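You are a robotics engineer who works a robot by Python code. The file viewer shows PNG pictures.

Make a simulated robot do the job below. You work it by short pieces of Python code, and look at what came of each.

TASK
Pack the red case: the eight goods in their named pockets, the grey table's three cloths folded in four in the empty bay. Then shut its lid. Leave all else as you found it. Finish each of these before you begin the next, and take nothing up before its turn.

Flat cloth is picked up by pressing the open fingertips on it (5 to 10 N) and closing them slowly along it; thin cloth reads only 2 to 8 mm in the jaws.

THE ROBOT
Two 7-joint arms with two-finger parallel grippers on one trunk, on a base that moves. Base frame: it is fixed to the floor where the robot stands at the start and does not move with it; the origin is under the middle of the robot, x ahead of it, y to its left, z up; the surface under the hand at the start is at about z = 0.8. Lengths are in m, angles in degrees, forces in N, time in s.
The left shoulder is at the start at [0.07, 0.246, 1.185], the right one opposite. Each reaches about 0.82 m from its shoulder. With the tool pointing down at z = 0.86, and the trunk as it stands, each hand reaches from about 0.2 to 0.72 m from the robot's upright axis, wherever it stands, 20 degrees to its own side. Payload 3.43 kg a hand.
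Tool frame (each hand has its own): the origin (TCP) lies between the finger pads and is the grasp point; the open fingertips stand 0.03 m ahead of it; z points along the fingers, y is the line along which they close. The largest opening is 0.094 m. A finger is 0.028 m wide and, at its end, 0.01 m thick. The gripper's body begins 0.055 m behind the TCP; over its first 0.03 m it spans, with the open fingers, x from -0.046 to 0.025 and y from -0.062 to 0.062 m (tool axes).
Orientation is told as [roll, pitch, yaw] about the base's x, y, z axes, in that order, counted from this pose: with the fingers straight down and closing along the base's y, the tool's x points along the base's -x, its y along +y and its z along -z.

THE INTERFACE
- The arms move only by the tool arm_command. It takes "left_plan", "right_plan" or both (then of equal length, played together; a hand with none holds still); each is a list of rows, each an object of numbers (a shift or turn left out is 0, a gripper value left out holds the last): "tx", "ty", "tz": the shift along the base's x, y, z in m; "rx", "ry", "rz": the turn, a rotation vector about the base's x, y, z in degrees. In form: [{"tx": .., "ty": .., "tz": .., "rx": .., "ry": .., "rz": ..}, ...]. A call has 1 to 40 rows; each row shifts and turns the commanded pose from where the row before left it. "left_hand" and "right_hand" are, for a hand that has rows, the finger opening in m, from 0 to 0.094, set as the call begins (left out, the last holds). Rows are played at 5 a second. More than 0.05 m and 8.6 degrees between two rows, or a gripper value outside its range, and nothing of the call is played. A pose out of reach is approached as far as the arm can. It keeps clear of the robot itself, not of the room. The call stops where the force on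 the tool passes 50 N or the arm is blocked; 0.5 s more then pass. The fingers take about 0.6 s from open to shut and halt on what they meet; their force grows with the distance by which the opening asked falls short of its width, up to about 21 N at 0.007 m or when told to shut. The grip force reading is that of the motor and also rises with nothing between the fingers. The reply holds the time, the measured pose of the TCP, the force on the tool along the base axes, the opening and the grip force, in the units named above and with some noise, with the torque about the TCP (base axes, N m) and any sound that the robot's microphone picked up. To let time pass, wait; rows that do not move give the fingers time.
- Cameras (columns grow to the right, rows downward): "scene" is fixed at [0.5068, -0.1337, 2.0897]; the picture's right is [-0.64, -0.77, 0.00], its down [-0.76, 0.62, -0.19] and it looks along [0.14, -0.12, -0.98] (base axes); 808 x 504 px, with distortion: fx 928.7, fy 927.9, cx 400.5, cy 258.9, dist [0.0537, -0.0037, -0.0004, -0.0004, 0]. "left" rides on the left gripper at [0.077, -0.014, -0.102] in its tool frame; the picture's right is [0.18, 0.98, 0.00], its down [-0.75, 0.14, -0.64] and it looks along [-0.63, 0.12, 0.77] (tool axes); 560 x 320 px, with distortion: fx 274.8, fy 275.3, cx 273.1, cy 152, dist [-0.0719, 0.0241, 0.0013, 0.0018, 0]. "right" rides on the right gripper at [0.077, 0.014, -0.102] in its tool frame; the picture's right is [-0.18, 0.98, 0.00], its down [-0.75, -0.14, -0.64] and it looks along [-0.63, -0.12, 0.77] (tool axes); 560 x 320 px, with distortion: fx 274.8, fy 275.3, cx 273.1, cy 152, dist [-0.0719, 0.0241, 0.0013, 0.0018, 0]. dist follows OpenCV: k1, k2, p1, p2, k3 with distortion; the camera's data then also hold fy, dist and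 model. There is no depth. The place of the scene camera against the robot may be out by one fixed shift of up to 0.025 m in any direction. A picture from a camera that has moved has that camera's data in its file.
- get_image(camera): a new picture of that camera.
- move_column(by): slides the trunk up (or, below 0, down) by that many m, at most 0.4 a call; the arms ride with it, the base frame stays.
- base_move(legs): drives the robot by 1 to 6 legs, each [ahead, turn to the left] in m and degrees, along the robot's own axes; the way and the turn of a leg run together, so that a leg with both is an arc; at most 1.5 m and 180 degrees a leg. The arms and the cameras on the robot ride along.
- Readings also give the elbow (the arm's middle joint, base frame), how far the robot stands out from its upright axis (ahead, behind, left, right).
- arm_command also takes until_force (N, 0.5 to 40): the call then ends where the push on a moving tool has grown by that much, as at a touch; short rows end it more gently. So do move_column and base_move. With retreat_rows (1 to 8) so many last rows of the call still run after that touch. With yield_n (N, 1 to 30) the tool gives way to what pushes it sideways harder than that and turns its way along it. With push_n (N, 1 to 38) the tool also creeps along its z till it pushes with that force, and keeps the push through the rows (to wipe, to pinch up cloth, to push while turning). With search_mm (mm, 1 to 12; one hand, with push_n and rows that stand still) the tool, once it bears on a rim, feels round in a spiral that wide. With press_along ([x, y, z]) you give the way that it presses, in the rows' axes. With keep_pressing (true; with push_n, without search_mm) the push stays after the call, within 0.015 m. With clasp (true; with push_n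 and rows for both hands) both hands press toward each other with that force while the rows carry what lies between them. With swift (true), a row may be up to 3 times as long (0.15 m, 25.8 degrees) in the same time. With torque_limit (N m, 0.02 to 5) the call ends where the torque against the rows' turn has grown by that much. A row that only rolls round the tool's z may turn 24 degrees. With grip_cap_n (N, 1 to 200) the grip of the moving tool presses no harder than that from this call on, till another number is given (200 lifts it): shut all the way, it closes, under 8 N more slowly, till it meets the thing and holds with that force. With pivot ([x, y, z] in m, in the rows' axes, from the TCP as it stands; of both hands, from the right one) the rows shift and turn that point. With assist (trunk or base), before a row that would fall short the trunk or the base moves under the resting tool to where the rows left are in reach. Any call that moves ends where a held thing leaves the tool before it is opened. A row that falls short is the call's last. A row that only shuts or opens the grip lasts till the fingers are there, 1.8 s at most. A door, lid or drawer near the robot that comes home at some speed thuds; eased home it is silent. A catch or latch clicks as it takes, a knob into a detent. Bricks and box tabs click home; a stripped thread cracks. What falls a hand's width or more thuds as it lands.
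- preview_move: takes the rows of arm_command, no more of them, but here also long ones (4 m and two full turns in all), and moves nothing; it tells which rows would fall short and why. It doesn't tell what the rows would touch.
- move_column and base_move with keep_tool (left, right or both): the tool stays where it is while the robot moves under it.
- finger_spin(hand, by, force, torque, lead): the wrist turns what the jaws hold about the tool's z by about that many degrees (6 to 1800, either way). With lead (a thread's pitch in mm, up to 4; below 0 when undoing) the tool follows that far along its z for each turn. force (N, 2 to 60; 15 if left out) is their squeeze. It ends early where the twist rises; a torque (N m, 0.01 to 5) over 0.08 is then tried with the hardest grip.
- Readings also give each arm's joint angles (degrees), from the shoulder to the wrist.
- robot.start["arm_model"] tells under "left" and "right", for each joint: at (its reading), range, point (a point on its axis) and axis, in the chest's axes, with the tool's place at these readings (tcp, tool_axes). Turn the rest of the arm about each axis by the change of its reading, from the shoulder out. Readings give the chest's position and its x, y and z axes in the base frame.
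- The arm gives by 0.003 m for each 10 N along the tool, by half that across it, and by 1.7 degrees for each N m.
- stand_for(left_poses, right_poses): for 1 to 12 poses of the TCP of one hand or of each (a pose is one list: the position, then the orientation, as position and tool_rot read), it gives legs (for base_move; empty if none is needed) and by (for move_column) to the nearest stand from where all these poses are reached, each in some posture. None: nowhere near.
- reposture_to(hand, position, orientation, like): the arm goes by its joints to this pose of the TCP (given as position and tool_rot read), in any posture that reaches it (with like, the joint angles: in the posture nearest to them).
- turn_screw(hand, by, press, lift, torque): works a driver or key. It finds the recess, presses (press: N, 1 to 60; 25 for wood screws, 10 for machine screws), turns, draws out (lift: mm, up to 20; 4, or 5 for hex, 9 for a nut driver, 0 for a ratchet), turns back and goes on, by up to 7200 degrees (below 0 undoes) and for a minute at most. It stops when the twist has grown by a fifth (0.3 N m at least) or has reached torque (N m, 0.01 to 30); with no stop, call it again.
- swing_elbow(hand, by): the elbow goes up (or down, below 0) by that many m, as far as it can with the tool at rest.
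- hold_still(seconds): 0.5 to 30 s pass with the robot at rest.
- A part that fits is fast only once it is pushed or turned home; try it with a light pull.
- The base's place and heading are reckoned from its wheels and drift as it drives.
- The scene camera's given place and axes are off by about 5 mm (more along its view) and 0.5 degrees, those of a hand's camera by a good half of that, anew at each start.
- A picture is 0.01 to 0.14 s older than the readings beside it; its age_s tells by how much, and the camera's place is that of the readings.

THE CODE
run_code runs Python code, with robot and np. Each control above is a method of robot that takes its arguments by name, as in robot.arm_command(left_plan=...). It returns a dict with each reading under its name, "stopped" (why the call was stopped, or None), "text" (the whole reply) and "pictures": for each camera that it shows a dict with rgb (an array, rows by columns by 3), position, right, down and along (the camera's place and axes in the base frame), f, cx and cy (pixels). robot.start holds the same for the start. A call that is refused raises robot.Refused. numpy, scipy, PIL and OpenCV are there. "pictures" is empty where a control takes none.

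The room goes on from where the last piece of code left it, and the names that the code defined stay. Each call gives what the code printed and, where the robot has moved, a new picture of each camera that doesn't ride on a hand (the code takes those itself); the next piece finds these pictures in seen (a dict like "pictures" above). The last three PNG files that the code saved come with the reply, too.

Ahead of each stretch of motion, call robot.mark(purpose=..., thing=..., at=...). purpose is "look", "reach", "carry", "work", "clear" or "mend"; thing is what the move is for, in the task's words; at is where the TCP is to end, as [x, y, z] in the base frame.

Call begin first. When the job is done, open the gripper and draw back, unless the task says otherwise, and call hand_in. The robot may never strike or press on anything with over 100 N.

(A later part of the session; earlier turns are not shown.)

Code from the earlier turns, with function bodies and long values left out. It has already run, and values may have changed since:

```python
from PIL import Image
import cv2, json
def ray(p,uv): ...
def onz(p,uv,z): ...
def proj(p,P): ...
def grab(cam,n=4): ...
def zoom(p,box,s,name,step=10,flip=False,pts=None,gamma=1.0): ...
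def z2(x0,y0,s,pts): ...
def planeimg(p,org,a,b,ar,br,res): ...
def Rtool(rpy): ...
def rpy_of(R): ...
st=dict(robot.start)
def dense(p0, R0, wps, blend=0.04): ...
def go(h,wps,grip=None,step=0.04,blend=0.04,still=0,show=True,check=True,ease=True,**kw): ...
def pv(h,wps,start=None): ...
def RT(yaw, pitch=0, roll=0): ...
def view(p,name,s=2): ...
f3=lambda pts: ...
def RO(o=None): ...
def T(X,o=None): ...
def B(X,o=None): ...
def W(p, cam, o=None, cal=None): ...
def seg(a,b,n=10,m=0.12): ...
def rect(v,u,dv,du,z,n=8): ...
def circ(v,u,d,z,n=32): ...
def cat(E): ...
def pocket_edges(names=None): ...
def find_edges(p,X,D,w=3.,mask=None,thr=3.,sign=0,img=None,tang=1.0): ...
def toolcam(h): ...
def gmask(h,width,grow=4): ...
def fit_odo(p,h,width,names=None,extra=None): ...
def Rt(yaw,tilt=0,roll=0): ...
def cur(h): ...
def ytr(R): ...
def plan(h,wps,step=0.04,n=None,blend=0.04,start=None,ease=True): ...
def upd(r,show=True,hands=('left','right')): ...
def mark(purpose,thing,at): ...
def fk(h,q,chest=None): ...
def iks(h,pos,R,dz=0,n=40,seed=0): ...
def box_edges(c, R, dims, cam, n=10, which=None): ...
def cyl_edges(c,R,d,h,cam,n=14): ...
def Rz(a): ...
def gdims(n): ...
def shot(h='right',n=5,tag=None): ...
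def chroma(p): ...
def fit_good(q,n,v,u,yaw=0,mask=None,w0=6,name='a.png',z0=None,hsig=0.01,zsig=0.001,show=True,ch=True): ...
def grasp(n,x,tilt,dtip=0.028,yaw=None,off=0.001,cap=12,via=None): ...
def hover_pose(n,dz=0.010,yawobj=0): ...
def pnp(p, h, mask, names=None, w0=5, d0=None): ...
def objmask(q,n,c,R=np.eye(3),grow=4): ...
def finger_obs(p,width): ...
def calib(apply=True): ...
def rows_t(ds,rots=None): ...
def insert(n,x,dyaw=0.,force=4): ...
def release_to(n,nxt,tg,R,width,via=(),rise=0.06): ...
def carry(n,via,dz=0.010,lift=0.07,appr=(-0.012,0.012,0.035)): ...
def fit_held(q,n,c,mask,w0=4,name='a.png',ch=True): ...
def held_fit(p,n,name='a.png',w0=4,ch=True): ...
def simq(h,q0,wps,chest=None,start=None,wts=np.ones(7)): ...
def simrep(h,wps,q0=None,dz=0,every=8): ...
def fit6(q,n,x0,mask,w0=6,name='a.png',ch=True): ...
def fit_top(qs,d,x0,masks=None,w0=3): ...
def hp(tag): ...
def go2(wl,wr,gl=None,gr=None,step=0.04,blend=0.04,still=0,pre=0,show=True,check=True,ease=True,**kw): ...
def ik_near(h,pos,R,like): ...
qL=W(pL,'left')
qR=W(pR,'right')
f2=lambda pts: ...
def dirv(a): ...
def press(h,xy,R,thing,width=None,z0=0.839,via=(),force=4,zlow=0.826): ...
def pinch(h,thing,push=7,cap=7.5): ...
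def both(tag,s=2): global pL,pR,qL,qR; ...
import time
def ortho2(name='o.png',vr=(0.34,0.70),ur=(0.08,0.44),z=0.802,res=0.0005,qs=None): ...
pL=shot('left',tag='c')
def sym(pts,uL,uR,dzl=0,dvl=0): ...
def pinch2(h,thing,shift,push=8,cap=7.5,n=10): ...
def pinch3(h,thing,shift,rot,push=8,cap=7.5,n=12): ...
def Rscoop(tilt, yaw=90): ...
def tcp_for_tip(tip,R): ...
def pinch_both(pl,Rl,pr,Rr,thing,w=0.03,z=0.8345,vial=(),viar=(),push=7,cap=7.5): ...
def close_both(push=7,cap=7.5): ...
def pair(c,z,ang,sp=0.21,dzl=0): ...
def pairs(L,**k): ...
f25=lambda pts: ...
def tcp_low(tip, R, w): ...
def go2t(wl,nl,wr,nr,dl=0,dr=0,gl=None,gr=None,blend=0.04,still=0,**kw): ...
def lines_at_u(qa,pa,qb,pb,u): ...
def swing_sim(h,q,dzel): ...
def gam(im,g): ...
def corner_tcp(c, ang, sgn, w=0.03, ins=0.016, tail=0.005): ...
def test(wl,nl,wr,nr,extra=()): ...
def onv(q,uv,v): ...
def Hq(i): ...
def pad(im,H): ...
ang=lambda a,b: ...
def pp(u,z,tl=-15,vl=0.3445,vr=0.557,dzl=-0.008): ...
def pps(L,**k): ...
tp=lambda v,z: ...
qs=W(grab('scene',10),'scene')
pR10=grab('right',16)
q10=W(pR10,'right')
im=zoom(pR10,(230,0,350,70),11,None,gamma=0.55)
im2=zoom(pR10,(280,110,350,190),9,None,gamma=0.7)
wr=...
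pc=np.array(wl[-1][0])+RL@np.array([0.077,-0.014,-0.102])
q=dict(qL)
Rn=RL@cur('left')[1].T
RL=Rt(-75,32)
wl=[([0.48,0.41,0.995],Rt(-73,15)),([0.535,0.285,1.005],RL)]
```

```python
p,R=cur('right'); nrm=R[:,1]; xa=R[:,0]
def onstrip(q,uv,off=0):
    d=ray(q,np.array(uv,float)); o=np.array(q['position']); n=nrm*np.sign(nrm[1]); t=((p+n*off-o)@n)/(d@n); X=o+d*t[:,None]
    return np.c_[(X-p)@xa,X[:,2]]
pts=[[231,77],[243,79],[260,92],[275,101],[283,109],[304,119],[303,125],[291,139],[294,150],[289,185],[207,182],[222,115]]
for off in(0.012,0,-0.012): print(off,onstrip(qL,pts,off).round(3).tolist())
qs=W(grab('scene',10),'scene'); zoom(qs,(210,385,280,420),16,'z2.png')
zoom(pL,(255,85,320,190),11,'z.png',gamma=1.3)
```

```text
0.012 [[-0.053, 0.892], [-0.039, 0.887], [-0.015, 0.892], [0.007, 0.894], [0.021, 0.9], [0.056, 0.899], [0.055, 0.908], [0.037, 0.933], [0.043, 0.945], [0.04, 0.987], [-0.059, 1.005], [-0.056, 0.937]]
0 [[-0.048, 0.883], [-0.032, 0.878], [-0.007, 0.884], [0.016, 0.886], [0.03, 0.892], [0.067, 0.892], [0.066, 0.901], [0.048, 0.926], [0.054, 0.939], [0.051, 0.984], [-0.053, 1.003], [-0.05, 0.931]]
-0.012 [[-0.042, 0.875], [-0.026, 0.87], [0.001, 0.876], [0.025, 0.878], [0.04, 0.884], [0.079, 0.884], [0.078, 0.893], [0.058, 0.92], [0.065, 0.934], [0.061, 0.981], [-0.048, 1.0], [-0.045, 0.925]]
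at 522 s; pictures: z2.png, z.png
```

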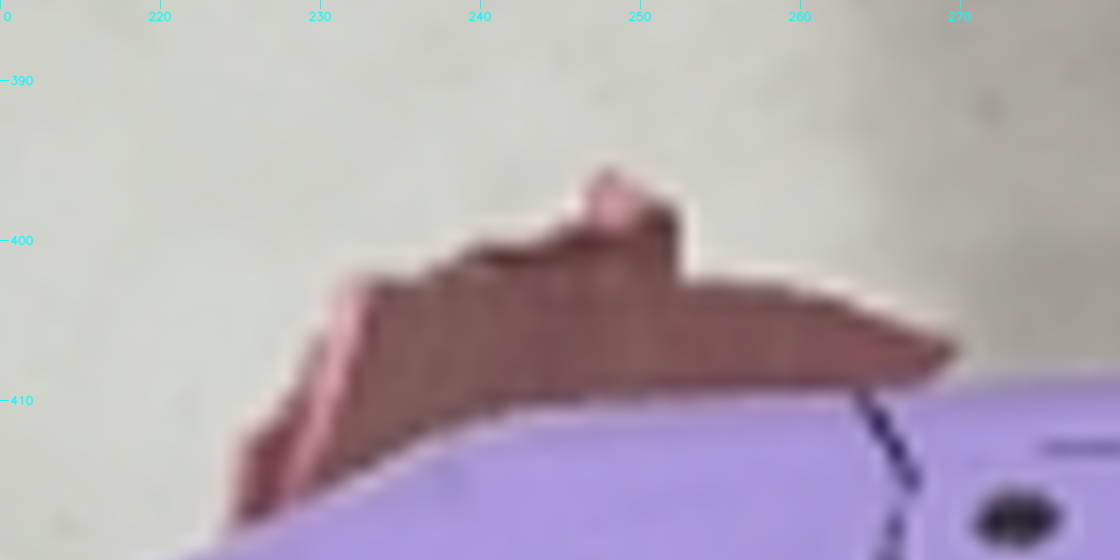

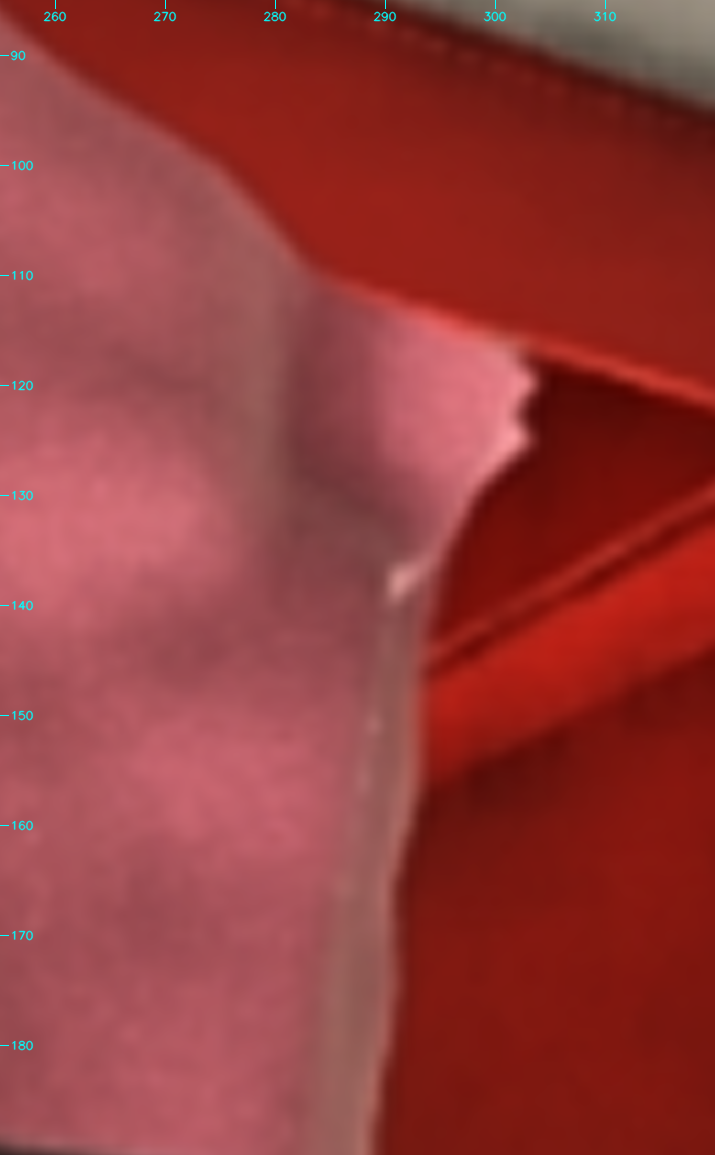

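```python
print(cur('right')); print(cur('left'))
qs=W(grab('scene'),'scene')
both('x')
import inspect
```

```text
(array([0.585 , 0.1202, 1.1451]), array([[ 0.9645, -0.2639,  0.0021],
       [-0.2639, -0.9645,  0.0012],
       [ 0.0017, -0.0017, -1.    ]]))
(array([0.5357, 0.2841, 1.0048]), array([[-0.2204,  0.9657,  0.1371],
       [ 0.817 ,  0.2595, -0.5149],
       [-0.5329, -0.0015, -0.8462]]))
at 522 s; pictures: hands.png
```

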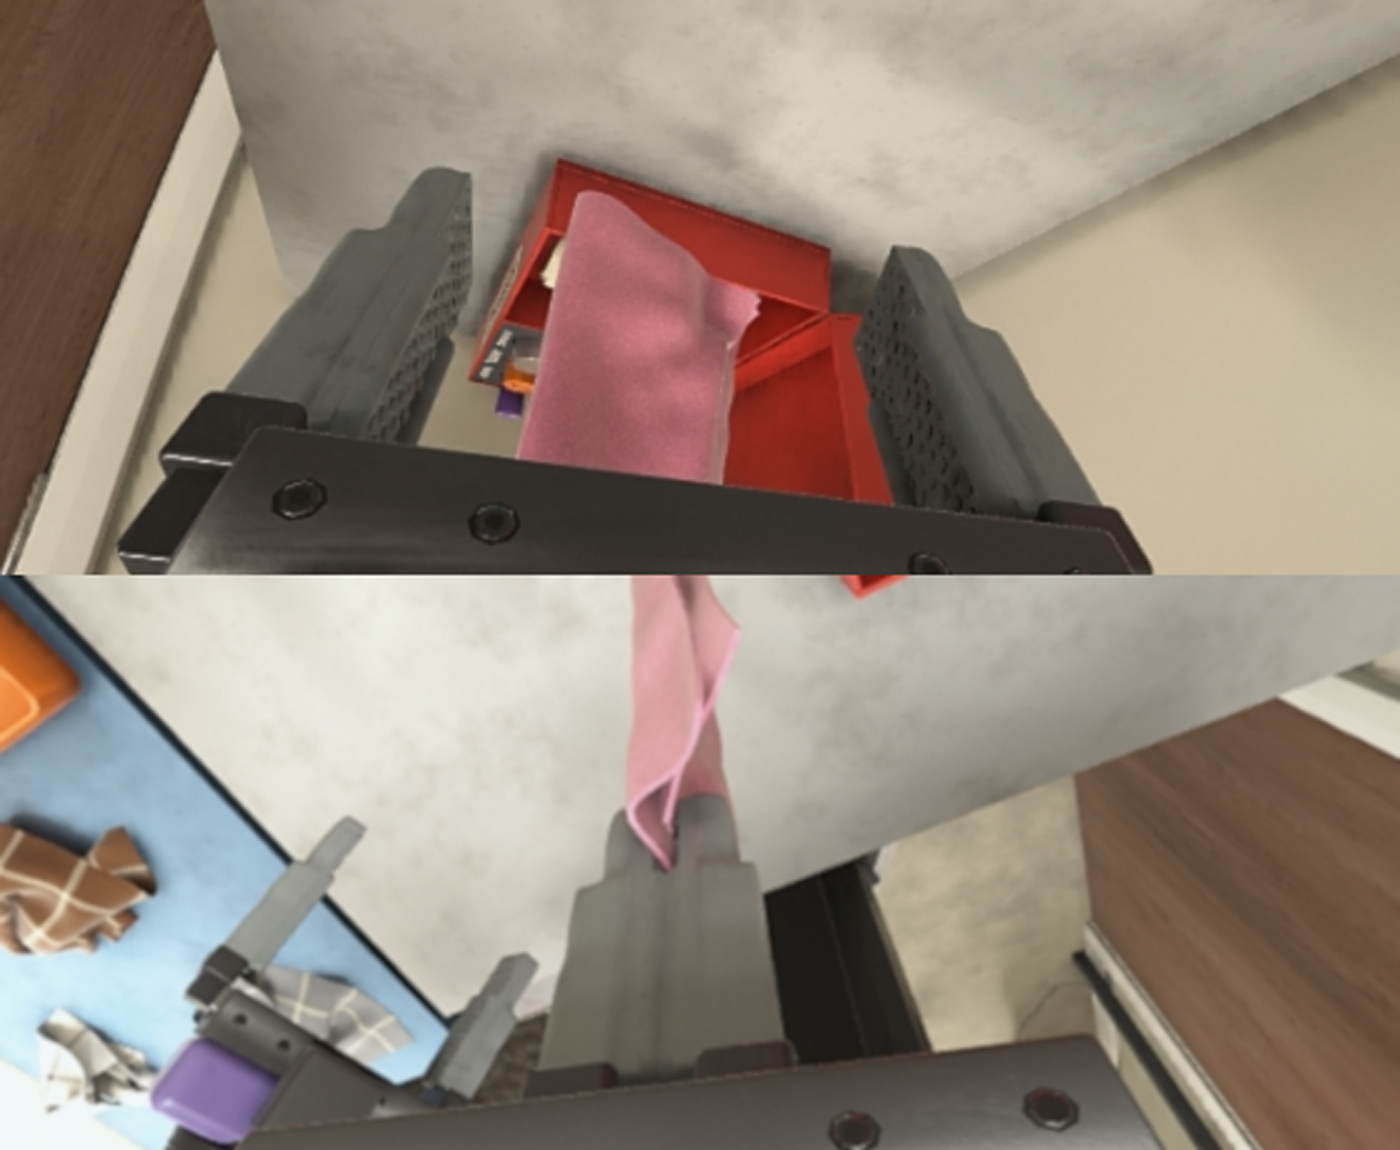

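```python
g=grab('left',6)
im=g['rgb'][50:210,190:330]
Image.fromarray(cv2.resize(im,None,fx=6,fy=6,interpolation=cv2.INTER_CUBIC)).save('a.png')
g2=grab('scene',4)
Image.fromarray(cv2.resize(g2['rgb'],None,fx=2,fy=2,interpolation=cv2.INTER_CUBIC)).save('b.png')
g3=grab('right',4)
Image.fromarray(cv2.resize(g3['rgb'],None,fx=2.5,fy=2.5,interpolation=cv2.INTER_CUBIC)).save('c.png')
```

```text
at 522 s; pictures: a.png, b.png, c.png
```

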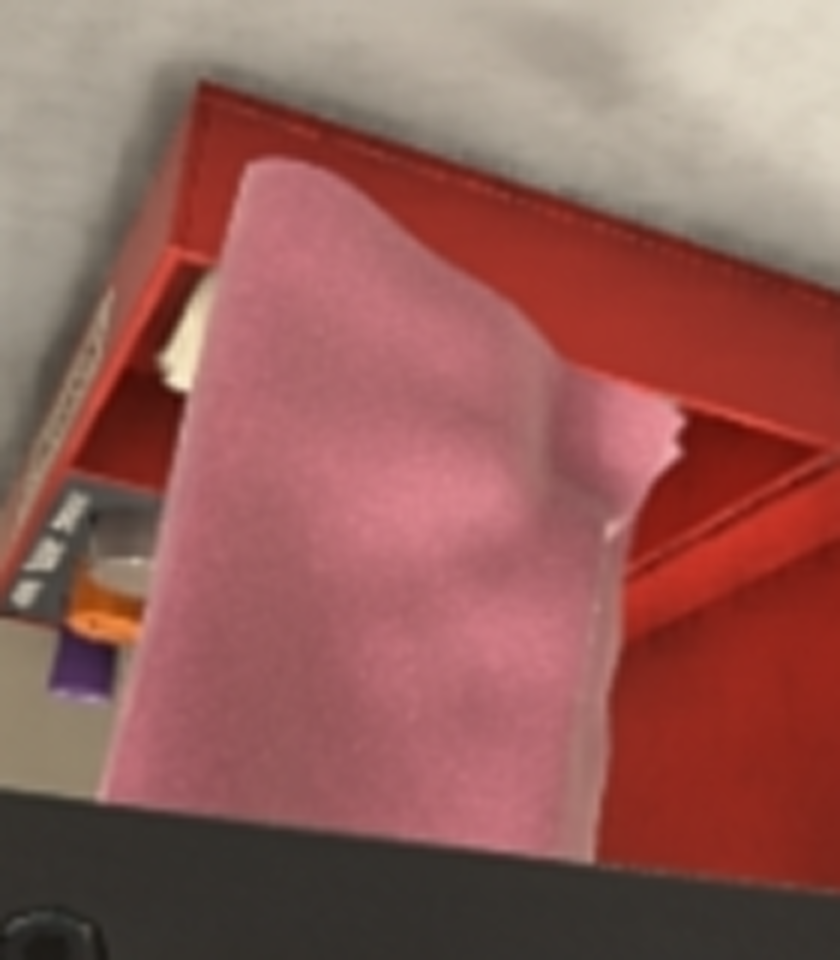

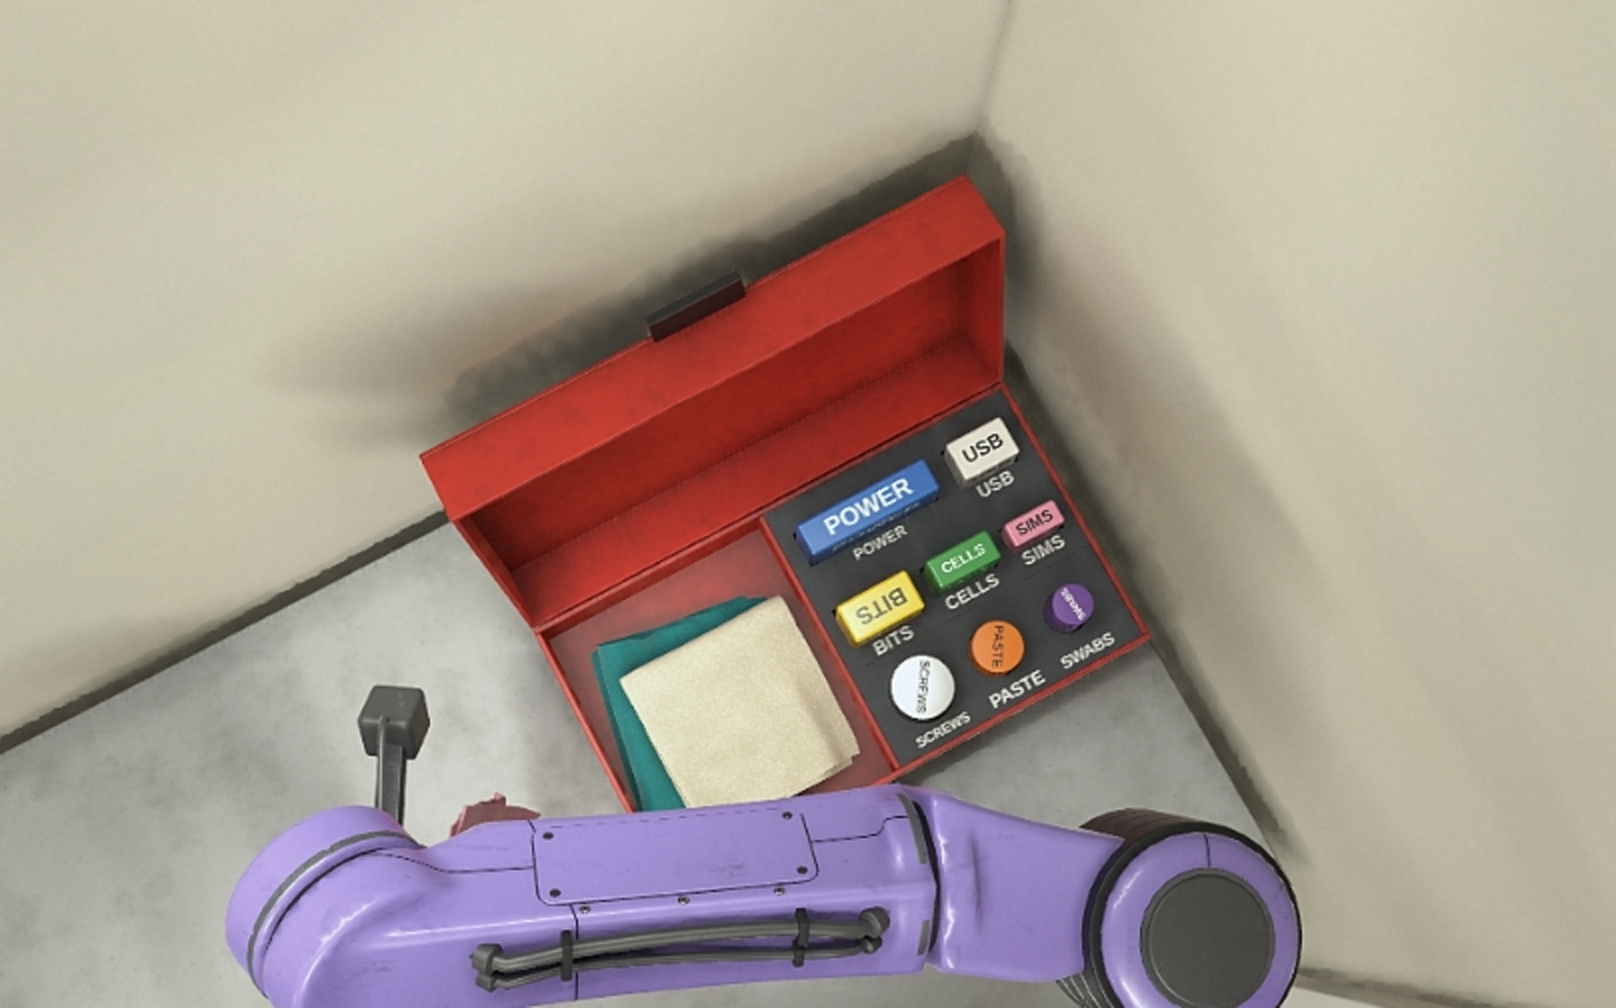

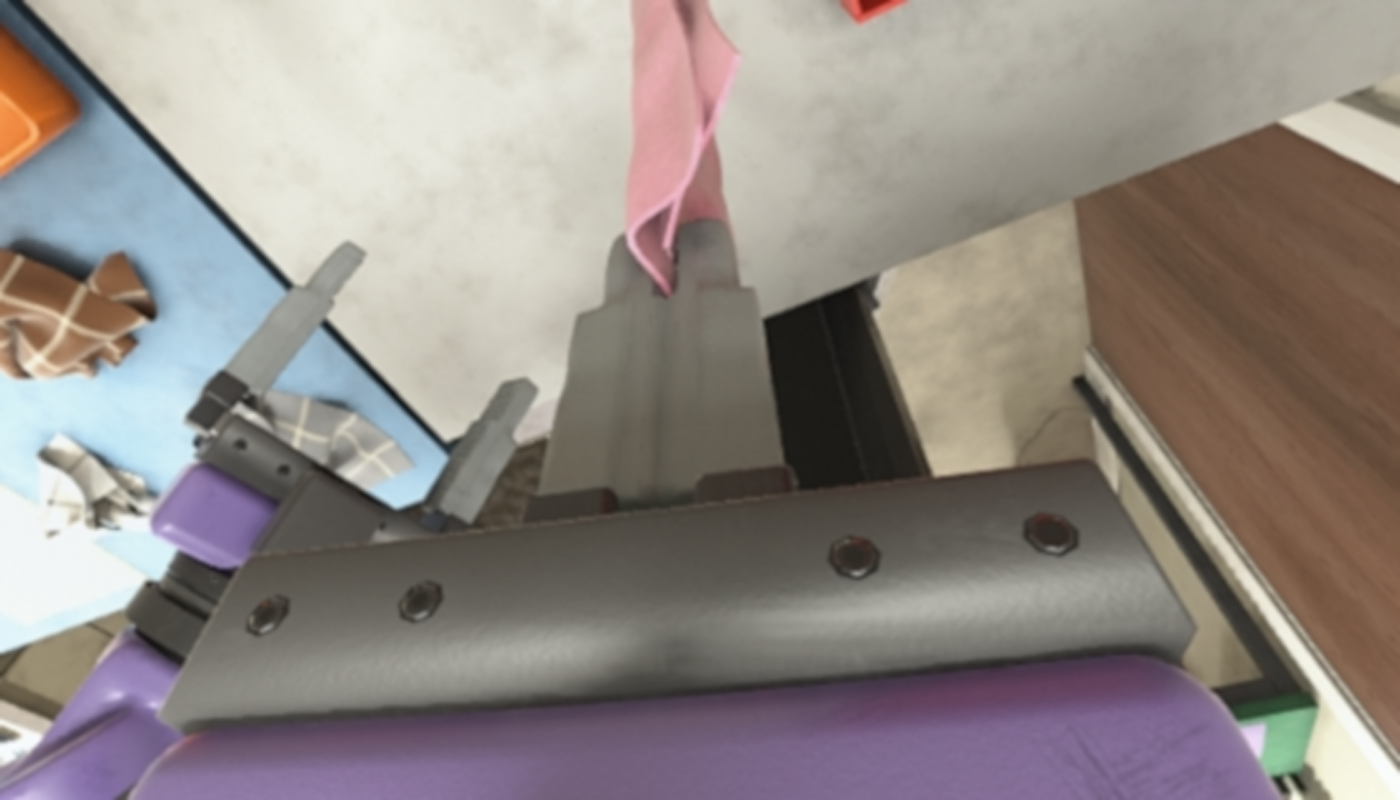

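```python
R15=Rscoop(15)
pend=tcp_for_tip((0.726,-0.040,0.949),R15)
w1=[((0.585,0.075,1.147),Rt(115)),((0.588,0.0,1.147),Rt(90)),((0.584,-0.053,1.135),Rt(90)),((0.582,-0.054,1.108),Rt(90))]
w2=[((0.587,-0.053,1.086),Rt(90)),((0.650,-0.038,1.064),Rscoop(3)),(pend,R15)]
simrep('right',w1+w2,every=12)
mark('carry','pink cloth',pend)
r=go('right',w1,step=0.016,still=3)
both('pink over bay')
```

```text
[  96.   51.   98.  105.  -39. -126.  -54.] [ 0.43 -0.17  1.27]
[ 100.   55.   93.  106.  -38. -123.  -35.] [ 0.42 -0.18  1.28]
[ 104.   58.   89.  107.  -38. -122.  -16.] [ 0.4  -0.2   1.28]
[ 107.   67.   86.  109.  -38. -122.   -1.] [ 0.37 -0.23  1.28]
[ 104.   79.   84.  111.  -45. -118.   -6.] [ 0.32 -0.26  1.26]
[ 93.  67.  83.  95. -65. -96. -21.] [ 0.38 -0.23  1.25]
[ 87.  63.  82.  89. -78. -81. -27.] [ 0.39 -0.22  1.23]
min elbow u [ 0.324 -0.264  1.259]
right t 529.8 vuz [ 0.5813 -0.0544  1.1075] ytr [90.3 -0.1 -0.2] F [-0.4  0.7 -0.4] w 0.003 gf 21.5 elb [ 0.32 -0.26  1.26] q [106, 79, 82, 112, -45, -118, -6]
at 530 s; pictures: scene, hands.png
```

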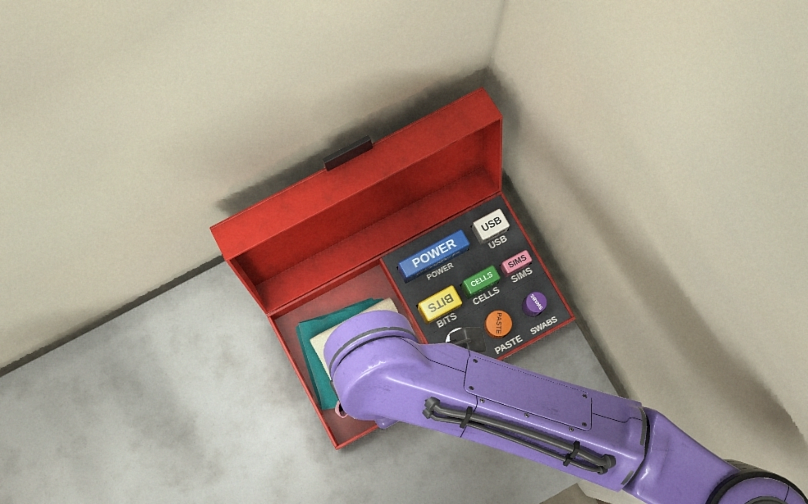

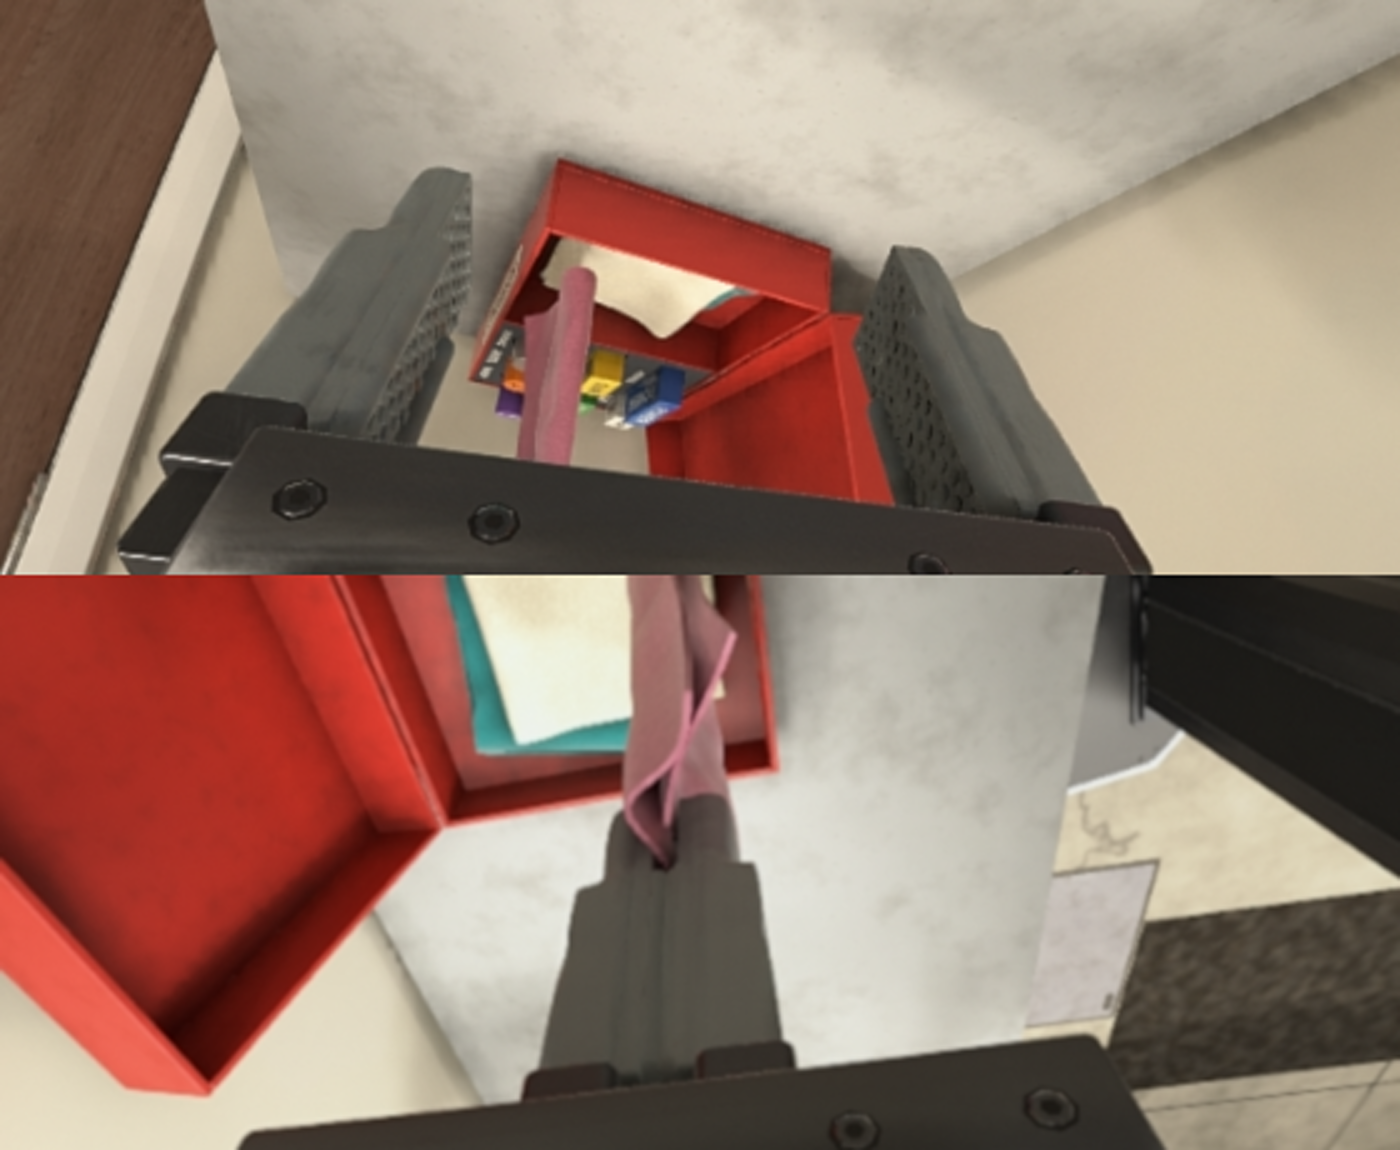

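```python
w2=[((0.586,-0.053,1.089),Rt(90)),((0.650,-0.038,1.065),Rscoop(3)),(pend,R15)]
mark('work','pink cloth',pend)
r=go('right',w2,step=0.012,still=2,blend=0.02)
both('pink laid')
g=grab('left',6)
Image.fromarray(cv2.resize(g['rgb'][50:200,190:350],None,fx=6,fy=6,interpolation=cv2.INTER_CUBIC)).save('a.png')
qs=W(grab('scene'),'scene'); ortho2('o.png',vr=(0.52,0.78),ur=(-0.16,0.06),z=0.835,res=0.0004,qs=(qs,qR))
```

```text
right t 534.4 vuz [ 0.7182 -0.0404  0.9783] ytr [ 90.1  -0.1 -14.8] F [-1.2  0.3 -0.6] w 0.003 gf 20.7 elb [ 0.39 -0.22  1.23] q [87, 63, 82, 88, -78, -80, -27]
at 534 s; pictures: scene, hands.png, a.png, o.png
```

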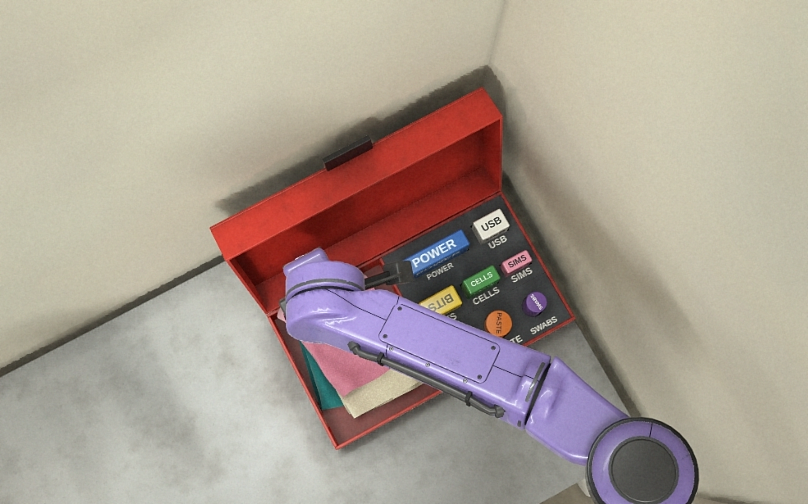

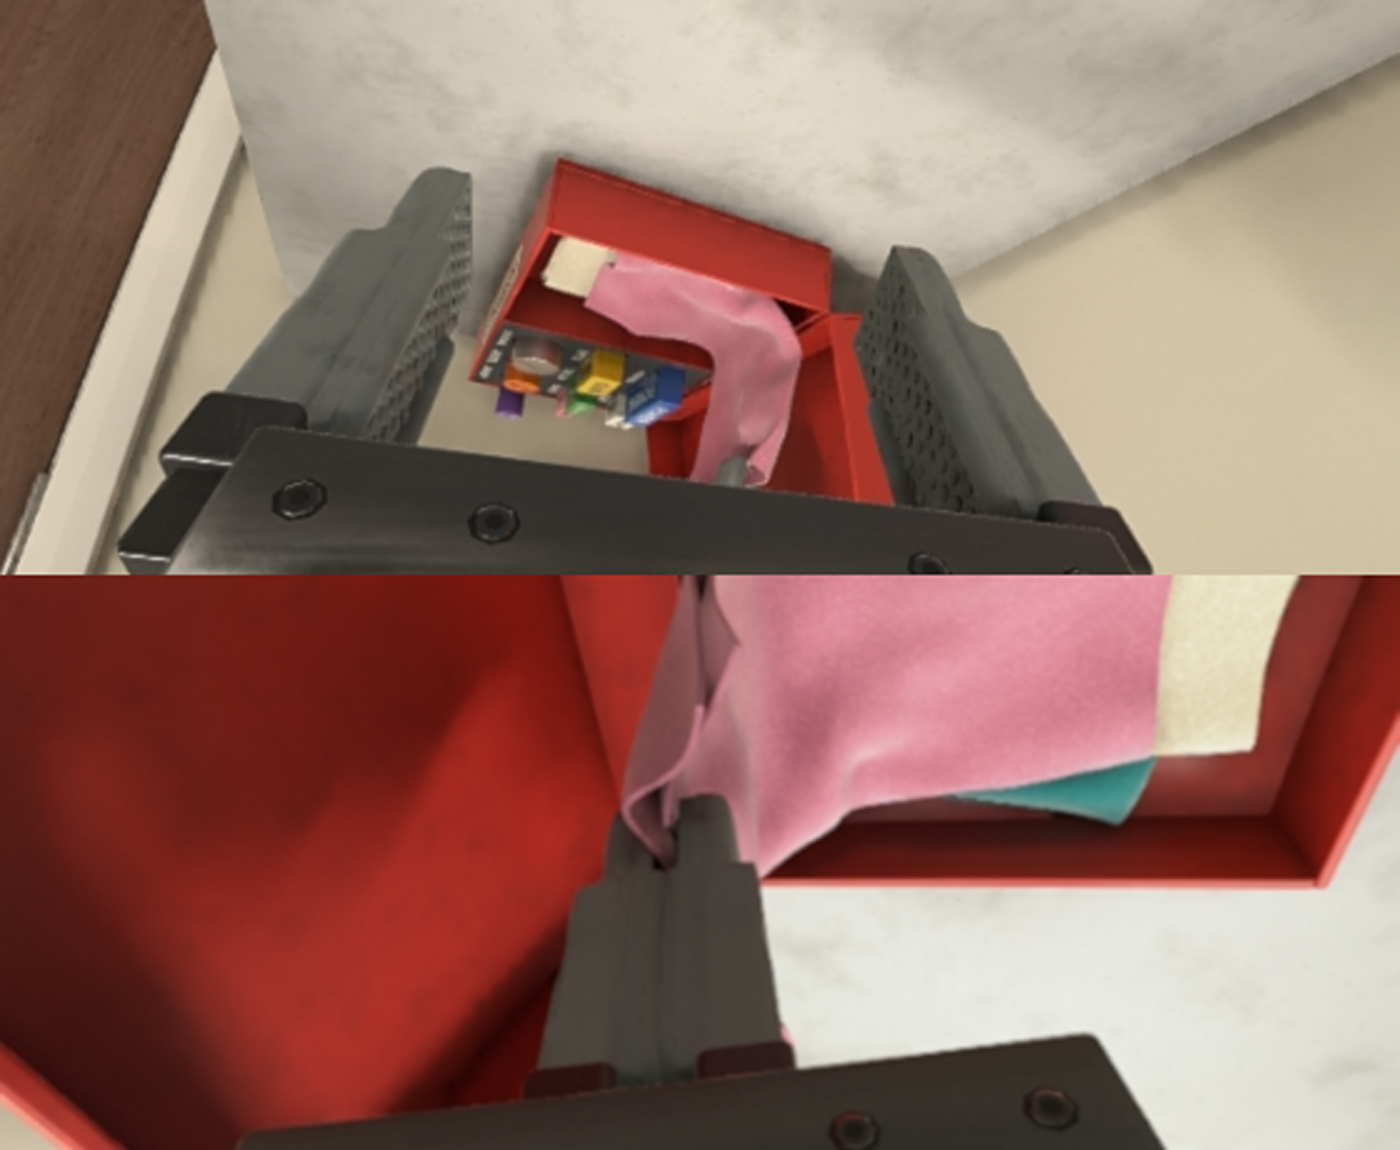

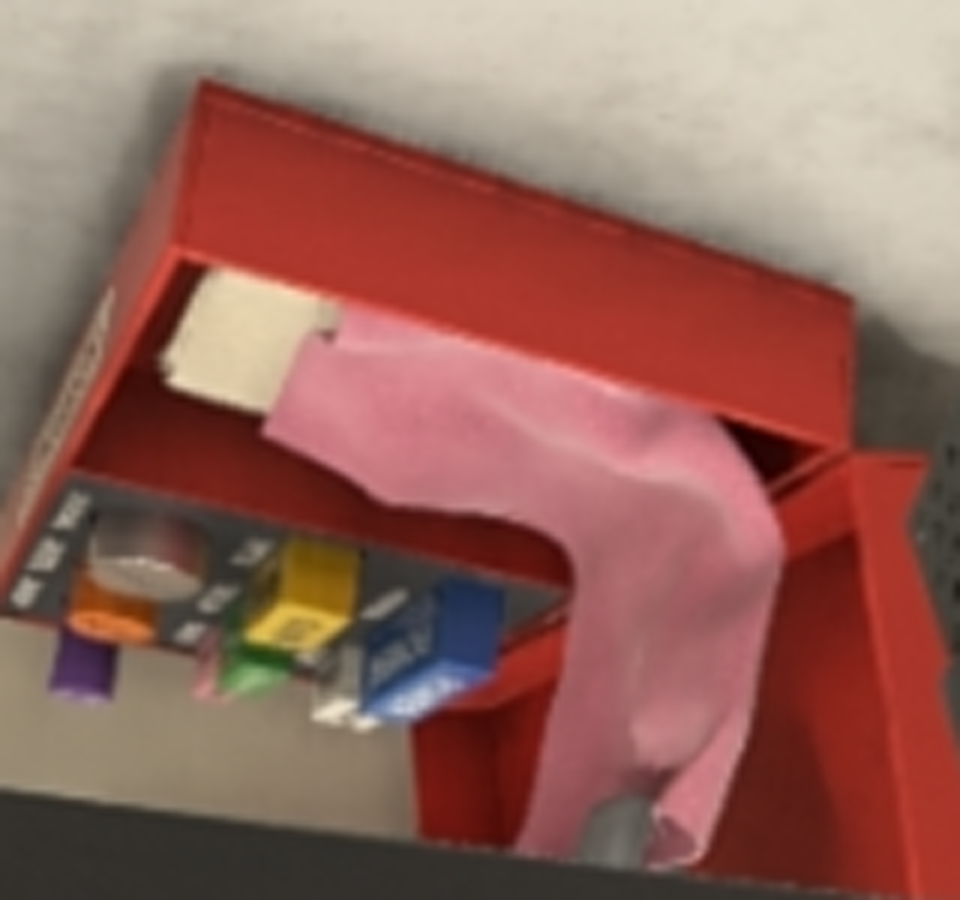

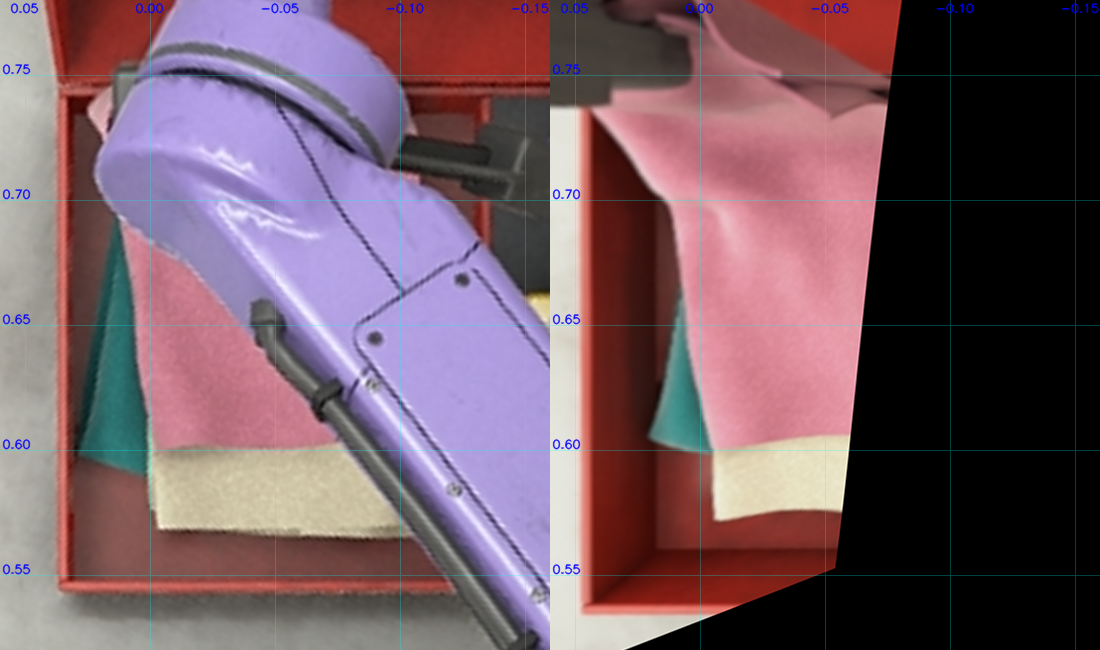

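```python
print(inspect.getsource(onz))
qg=W(g,'left')
def f6(x,y): return ((x+0.5)/6-0.5+190,(y+0.5)/6-0.5+50)
for nm,p in dict(corner=(264,432),n1=(310,335),n2=(335,340),n3=(342,303),e1=(380,498),e2=(480,515),e3=(565,545),cream=(165,375),cream2=(262,412)).items():
    print(nm,[onz(qg,*f6(*p),z).round(3) for z in (0.825,0.835,0.845)])
g=grab('left',12)
im=g['rgb'][90:150,220:310].astype(float)
im=cv2.resize(im,None,fx=12,fy=12,interpolation=cv2.INTER_CUBIC)
im=np.clip((im-120)*1.8+120,0,255).astype(np.uint8)
Image.fromarray(im).save('a.png')
```

```text
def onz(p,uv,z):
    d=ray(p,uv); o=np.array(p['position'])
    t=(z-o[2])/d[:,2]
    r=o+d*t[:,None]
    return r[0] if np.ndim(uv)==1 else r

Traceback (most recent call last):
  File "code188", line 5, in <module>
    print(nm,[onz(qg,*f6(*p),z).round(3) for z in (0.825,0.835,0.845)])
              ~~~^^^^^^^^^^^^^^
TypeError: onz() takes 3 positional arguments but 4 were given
at 534 s; pictures: none, as the robot has not moved
```

```python
for nm,p in dict(corner=(264,432),n1=(310,335),n2=(335,340),n3=(342,303),e1=(380,498),e2=(480,515),e3=(565,545),cream=(165,375),cream2=(262,412)).items():
    print(nm,[onz(qg,f6(*p),z).round(3) for z in (0.825,0.835,0.845)])
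g=grab('left',12)
im=g['rgb'][90:150,220:310].astype(float)
im=cv2.resize(im,None,fx=12,fy=12,interpolation=cv2.INTER_CUBIC)
im=np.clip((im-140)*1.8+130,0,255).astype(np.uint8)
Image.fromarray(im).save('a.png')
```

```text
corner [array([ 0.607, -0.117,  0.825]), array([ 0.601, -0.094,  0.835]), array([ 0.596, -0.071,  0.845])]
n1 [array([ 0.598, -0.038,  0.825]), array([ 0.593, -0.019,  0.835]), array([0.589, 0.   , 0.845])]
n2 [array([ 0.606, -0.037,  0.825]), array([ 0.601, -0.018,  0.835]), array([0.595, 0.001, 0.845])]
n3 [array([ 0.6  , -0.014,  0.825]), array([0.595, 0.004, 0.835]), array([0.59 , 0.022, 0.845])]
e1 [array([ 0.661, -0.148,  0.825]), array([ 0.653, -0.124,  0.835]), array([ 0.646, -0.1  ,  0.845])]
e2 [array([ 0.698, -0.14 ,  0.825]), array([ 0.689, -0.117,  0.835]), array([ 0.68 , -0.093,  0.845])]
e3 [array([ 0.737, -0.148,  0.825]), array([ 0.726, -0.124,  0.835]), array([ 0.716, -0.1  ,  0.845])]
cream [array([ 0.566, -0.093,  0.825]), array([ 0.563, -0.071,  0.835]), array([ 0.56 , -0.049,  0.845])]
cream2 [array([ 0.601, -0.101,  0.825]), array([ 0.596, -0.079,  0.835]), array([ 0.592, -0.057,  0.845])]
at 534 s; pictures: a.png
```

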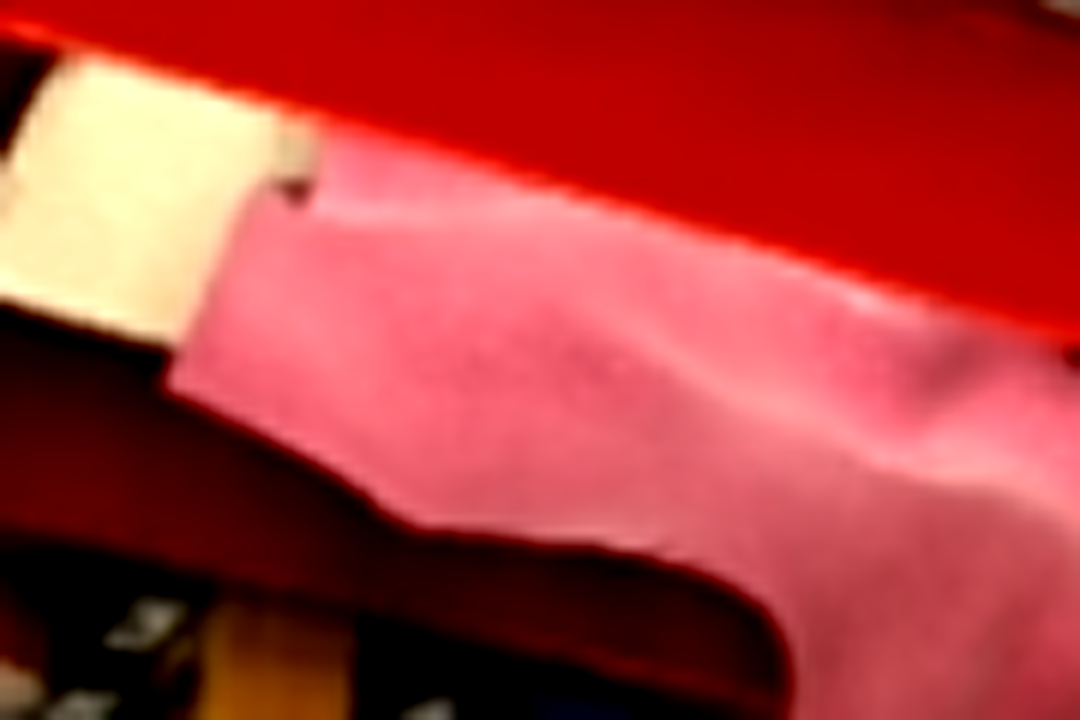

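```python
R20=Rscoop(20); R28=Rscoop(28)
w=[(tcp_for_tip((0.678,-0.048,0.906),R20),R20),(tcp_for_tip((0.630,-0.053,0.862),R28),R28),(tcp_for_tip((0.617,-0.054,0.848),R28),R28)]
simrep('right',w,every=12)
mark('work','pink cloth',w[-1][0])
r=go('right',w,step=0.012,still=2,blend=0.02)
both('pink folded')
qs=W(grab('scene'),'scene'); ortho2('o.png',vr=(0.52,0.78),ur=(-0.16,0.06),z=0.84,res=0.0004,qs=(qs,qR))
```

```text
[ 87.  63.  82.  88. -78. -80. -27.] [ 0.39 -0.22  1.23]
[ 85.  67.  80.  95. -84. -75. -25.] [ 0.37 -0.23  1.22]
[ 83.  71.  79. 101. -91. -70. -22.] [ 0.36 -0.24  1.22]
[  81.   74.   77.  106. -100.  -66.  -18.] [ 0.34 -0.25  1.22]
[  78.   77.   76.  111. -110.  -61.  -13.] [ 0.33 -0.26  1.21]
[  75.   80.   74.  115. -121.  -57.   -7.] [ 0.32 -0.27  1.21]
[  74.   80.   73.  115. -124.  -56.   -5.] [ 0.32 -0.27  1.21]
min elbow u [ 0.316 -0.267  1.209]
right t 537.9 vuz [ 0.6031 -0.0535  0.8746] ytr [ 89.9   0.1 -27.9] F [-0.3 -0.2 -1. ] w 0.003 gf 21.0 elb [ 0.32 -0.27  1.21] q [76, 80, 70, 116, -124, -56, -4]
at 538 s; pictures: scene, hands.png, o.png
```

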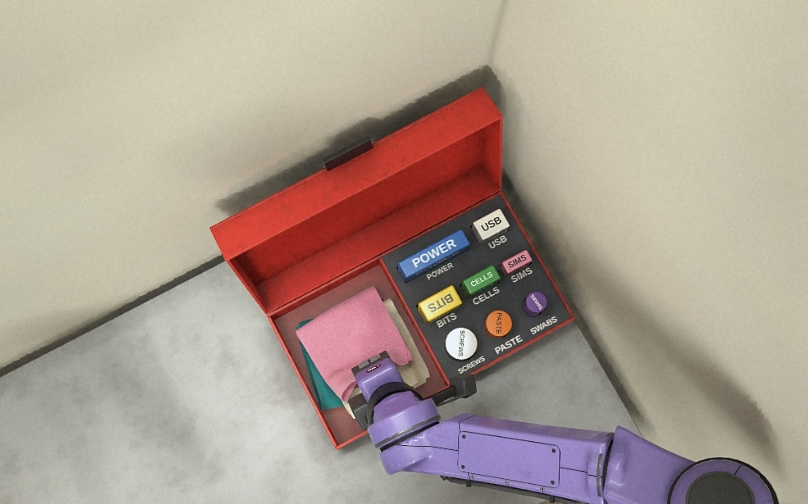

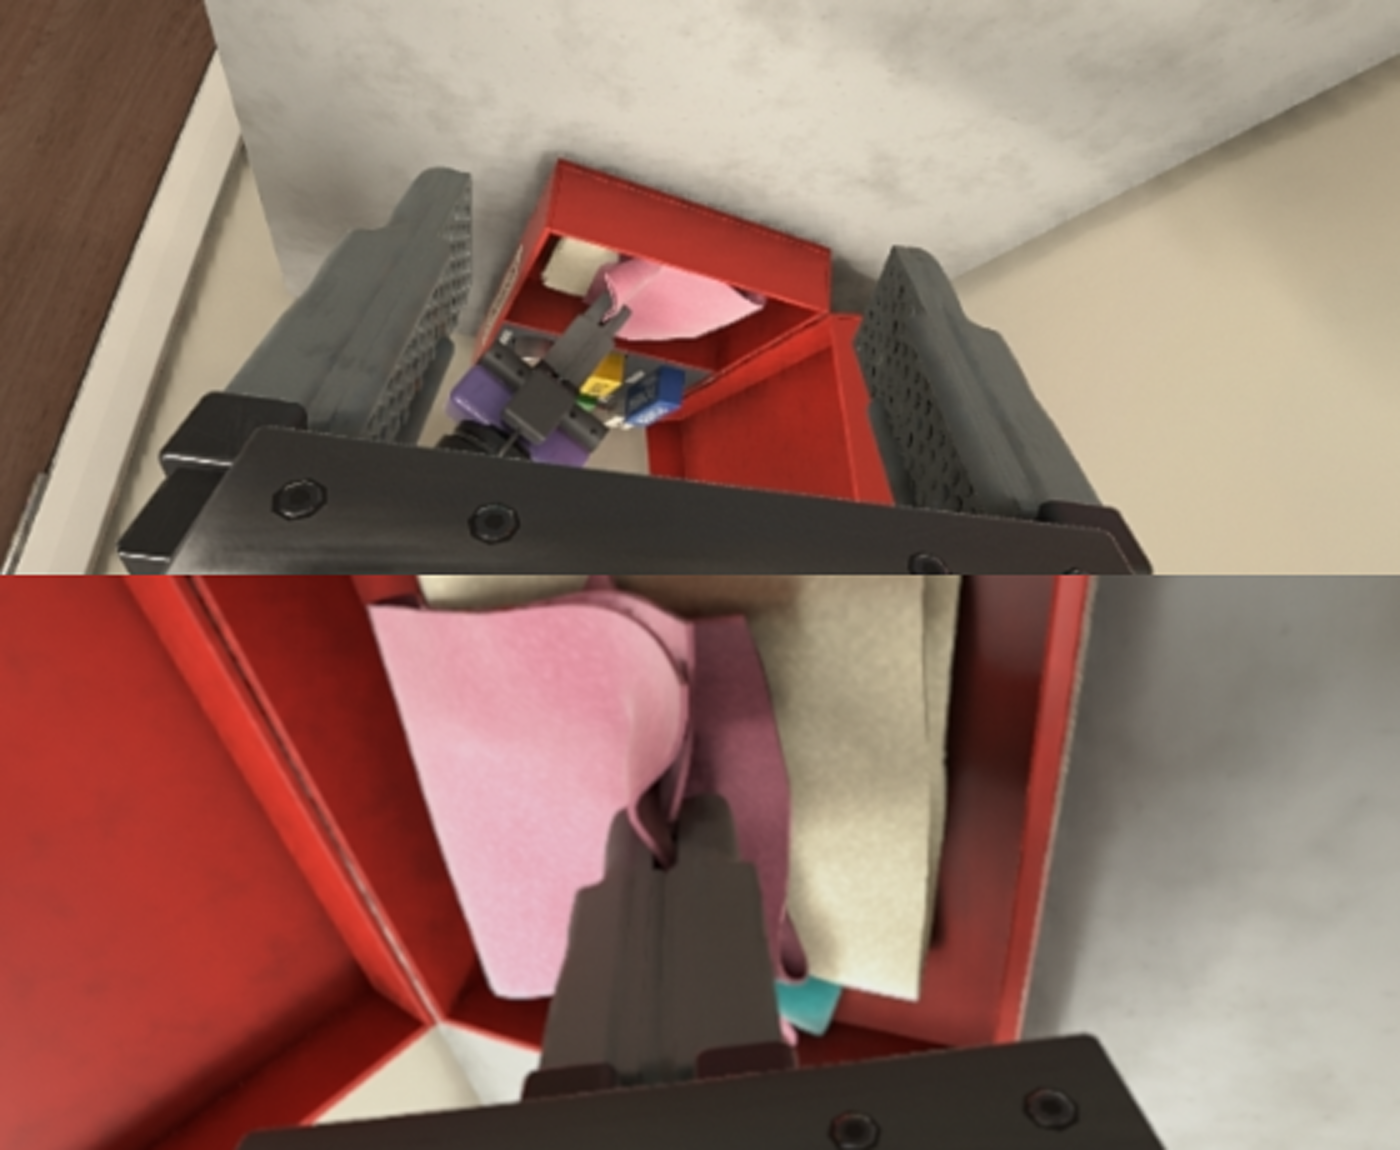

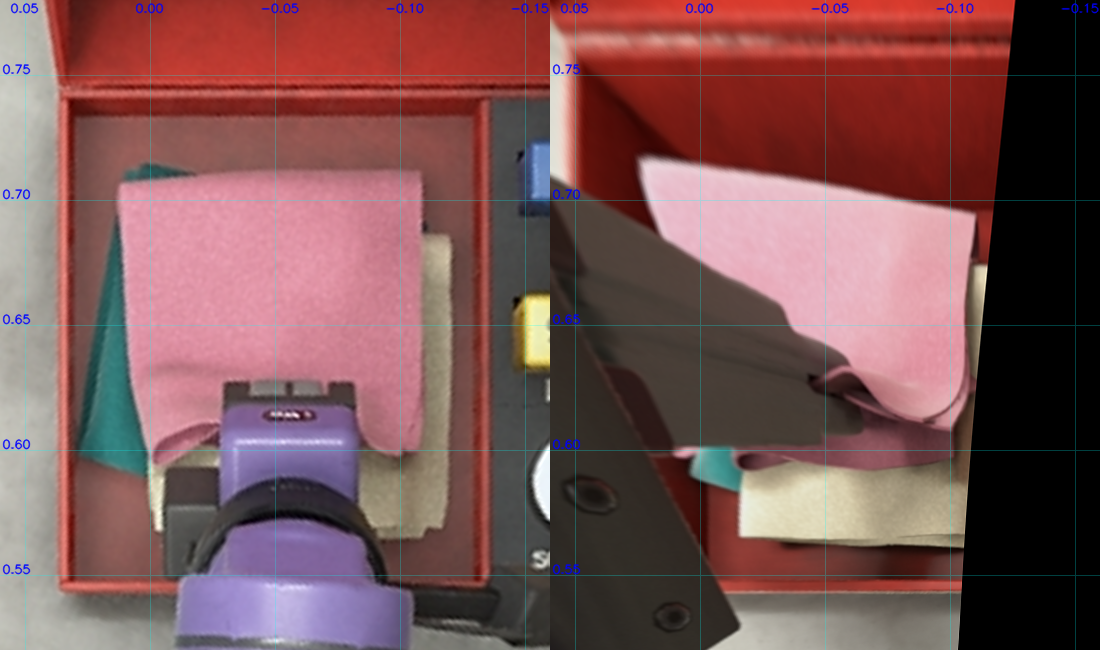

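```python
p0,Rc=cur('right')
mark('clear','pink cloth',(0.55,0.10,0.99))
r=go('right',[(p0+[-0.002,0,0.003],R28),(p0+[-0.009,0,0.032],R28)],grip=0.016,step=0.007,blend=0.005,ease=False)
both('released')
```

```text
right t 540.0 vuz [ 0.5937 -0.0535  0.9066] ytr [ 89.9   0.1 -27.8] F [-0.9 -0.3 -1.2] w 0.0163 gf 0.1 elb [ 0.3  -0.28  1.22] q [79, 84, 72, 121, -119, -60, -6]
at 540 s; pictures: scene, hands.png
```

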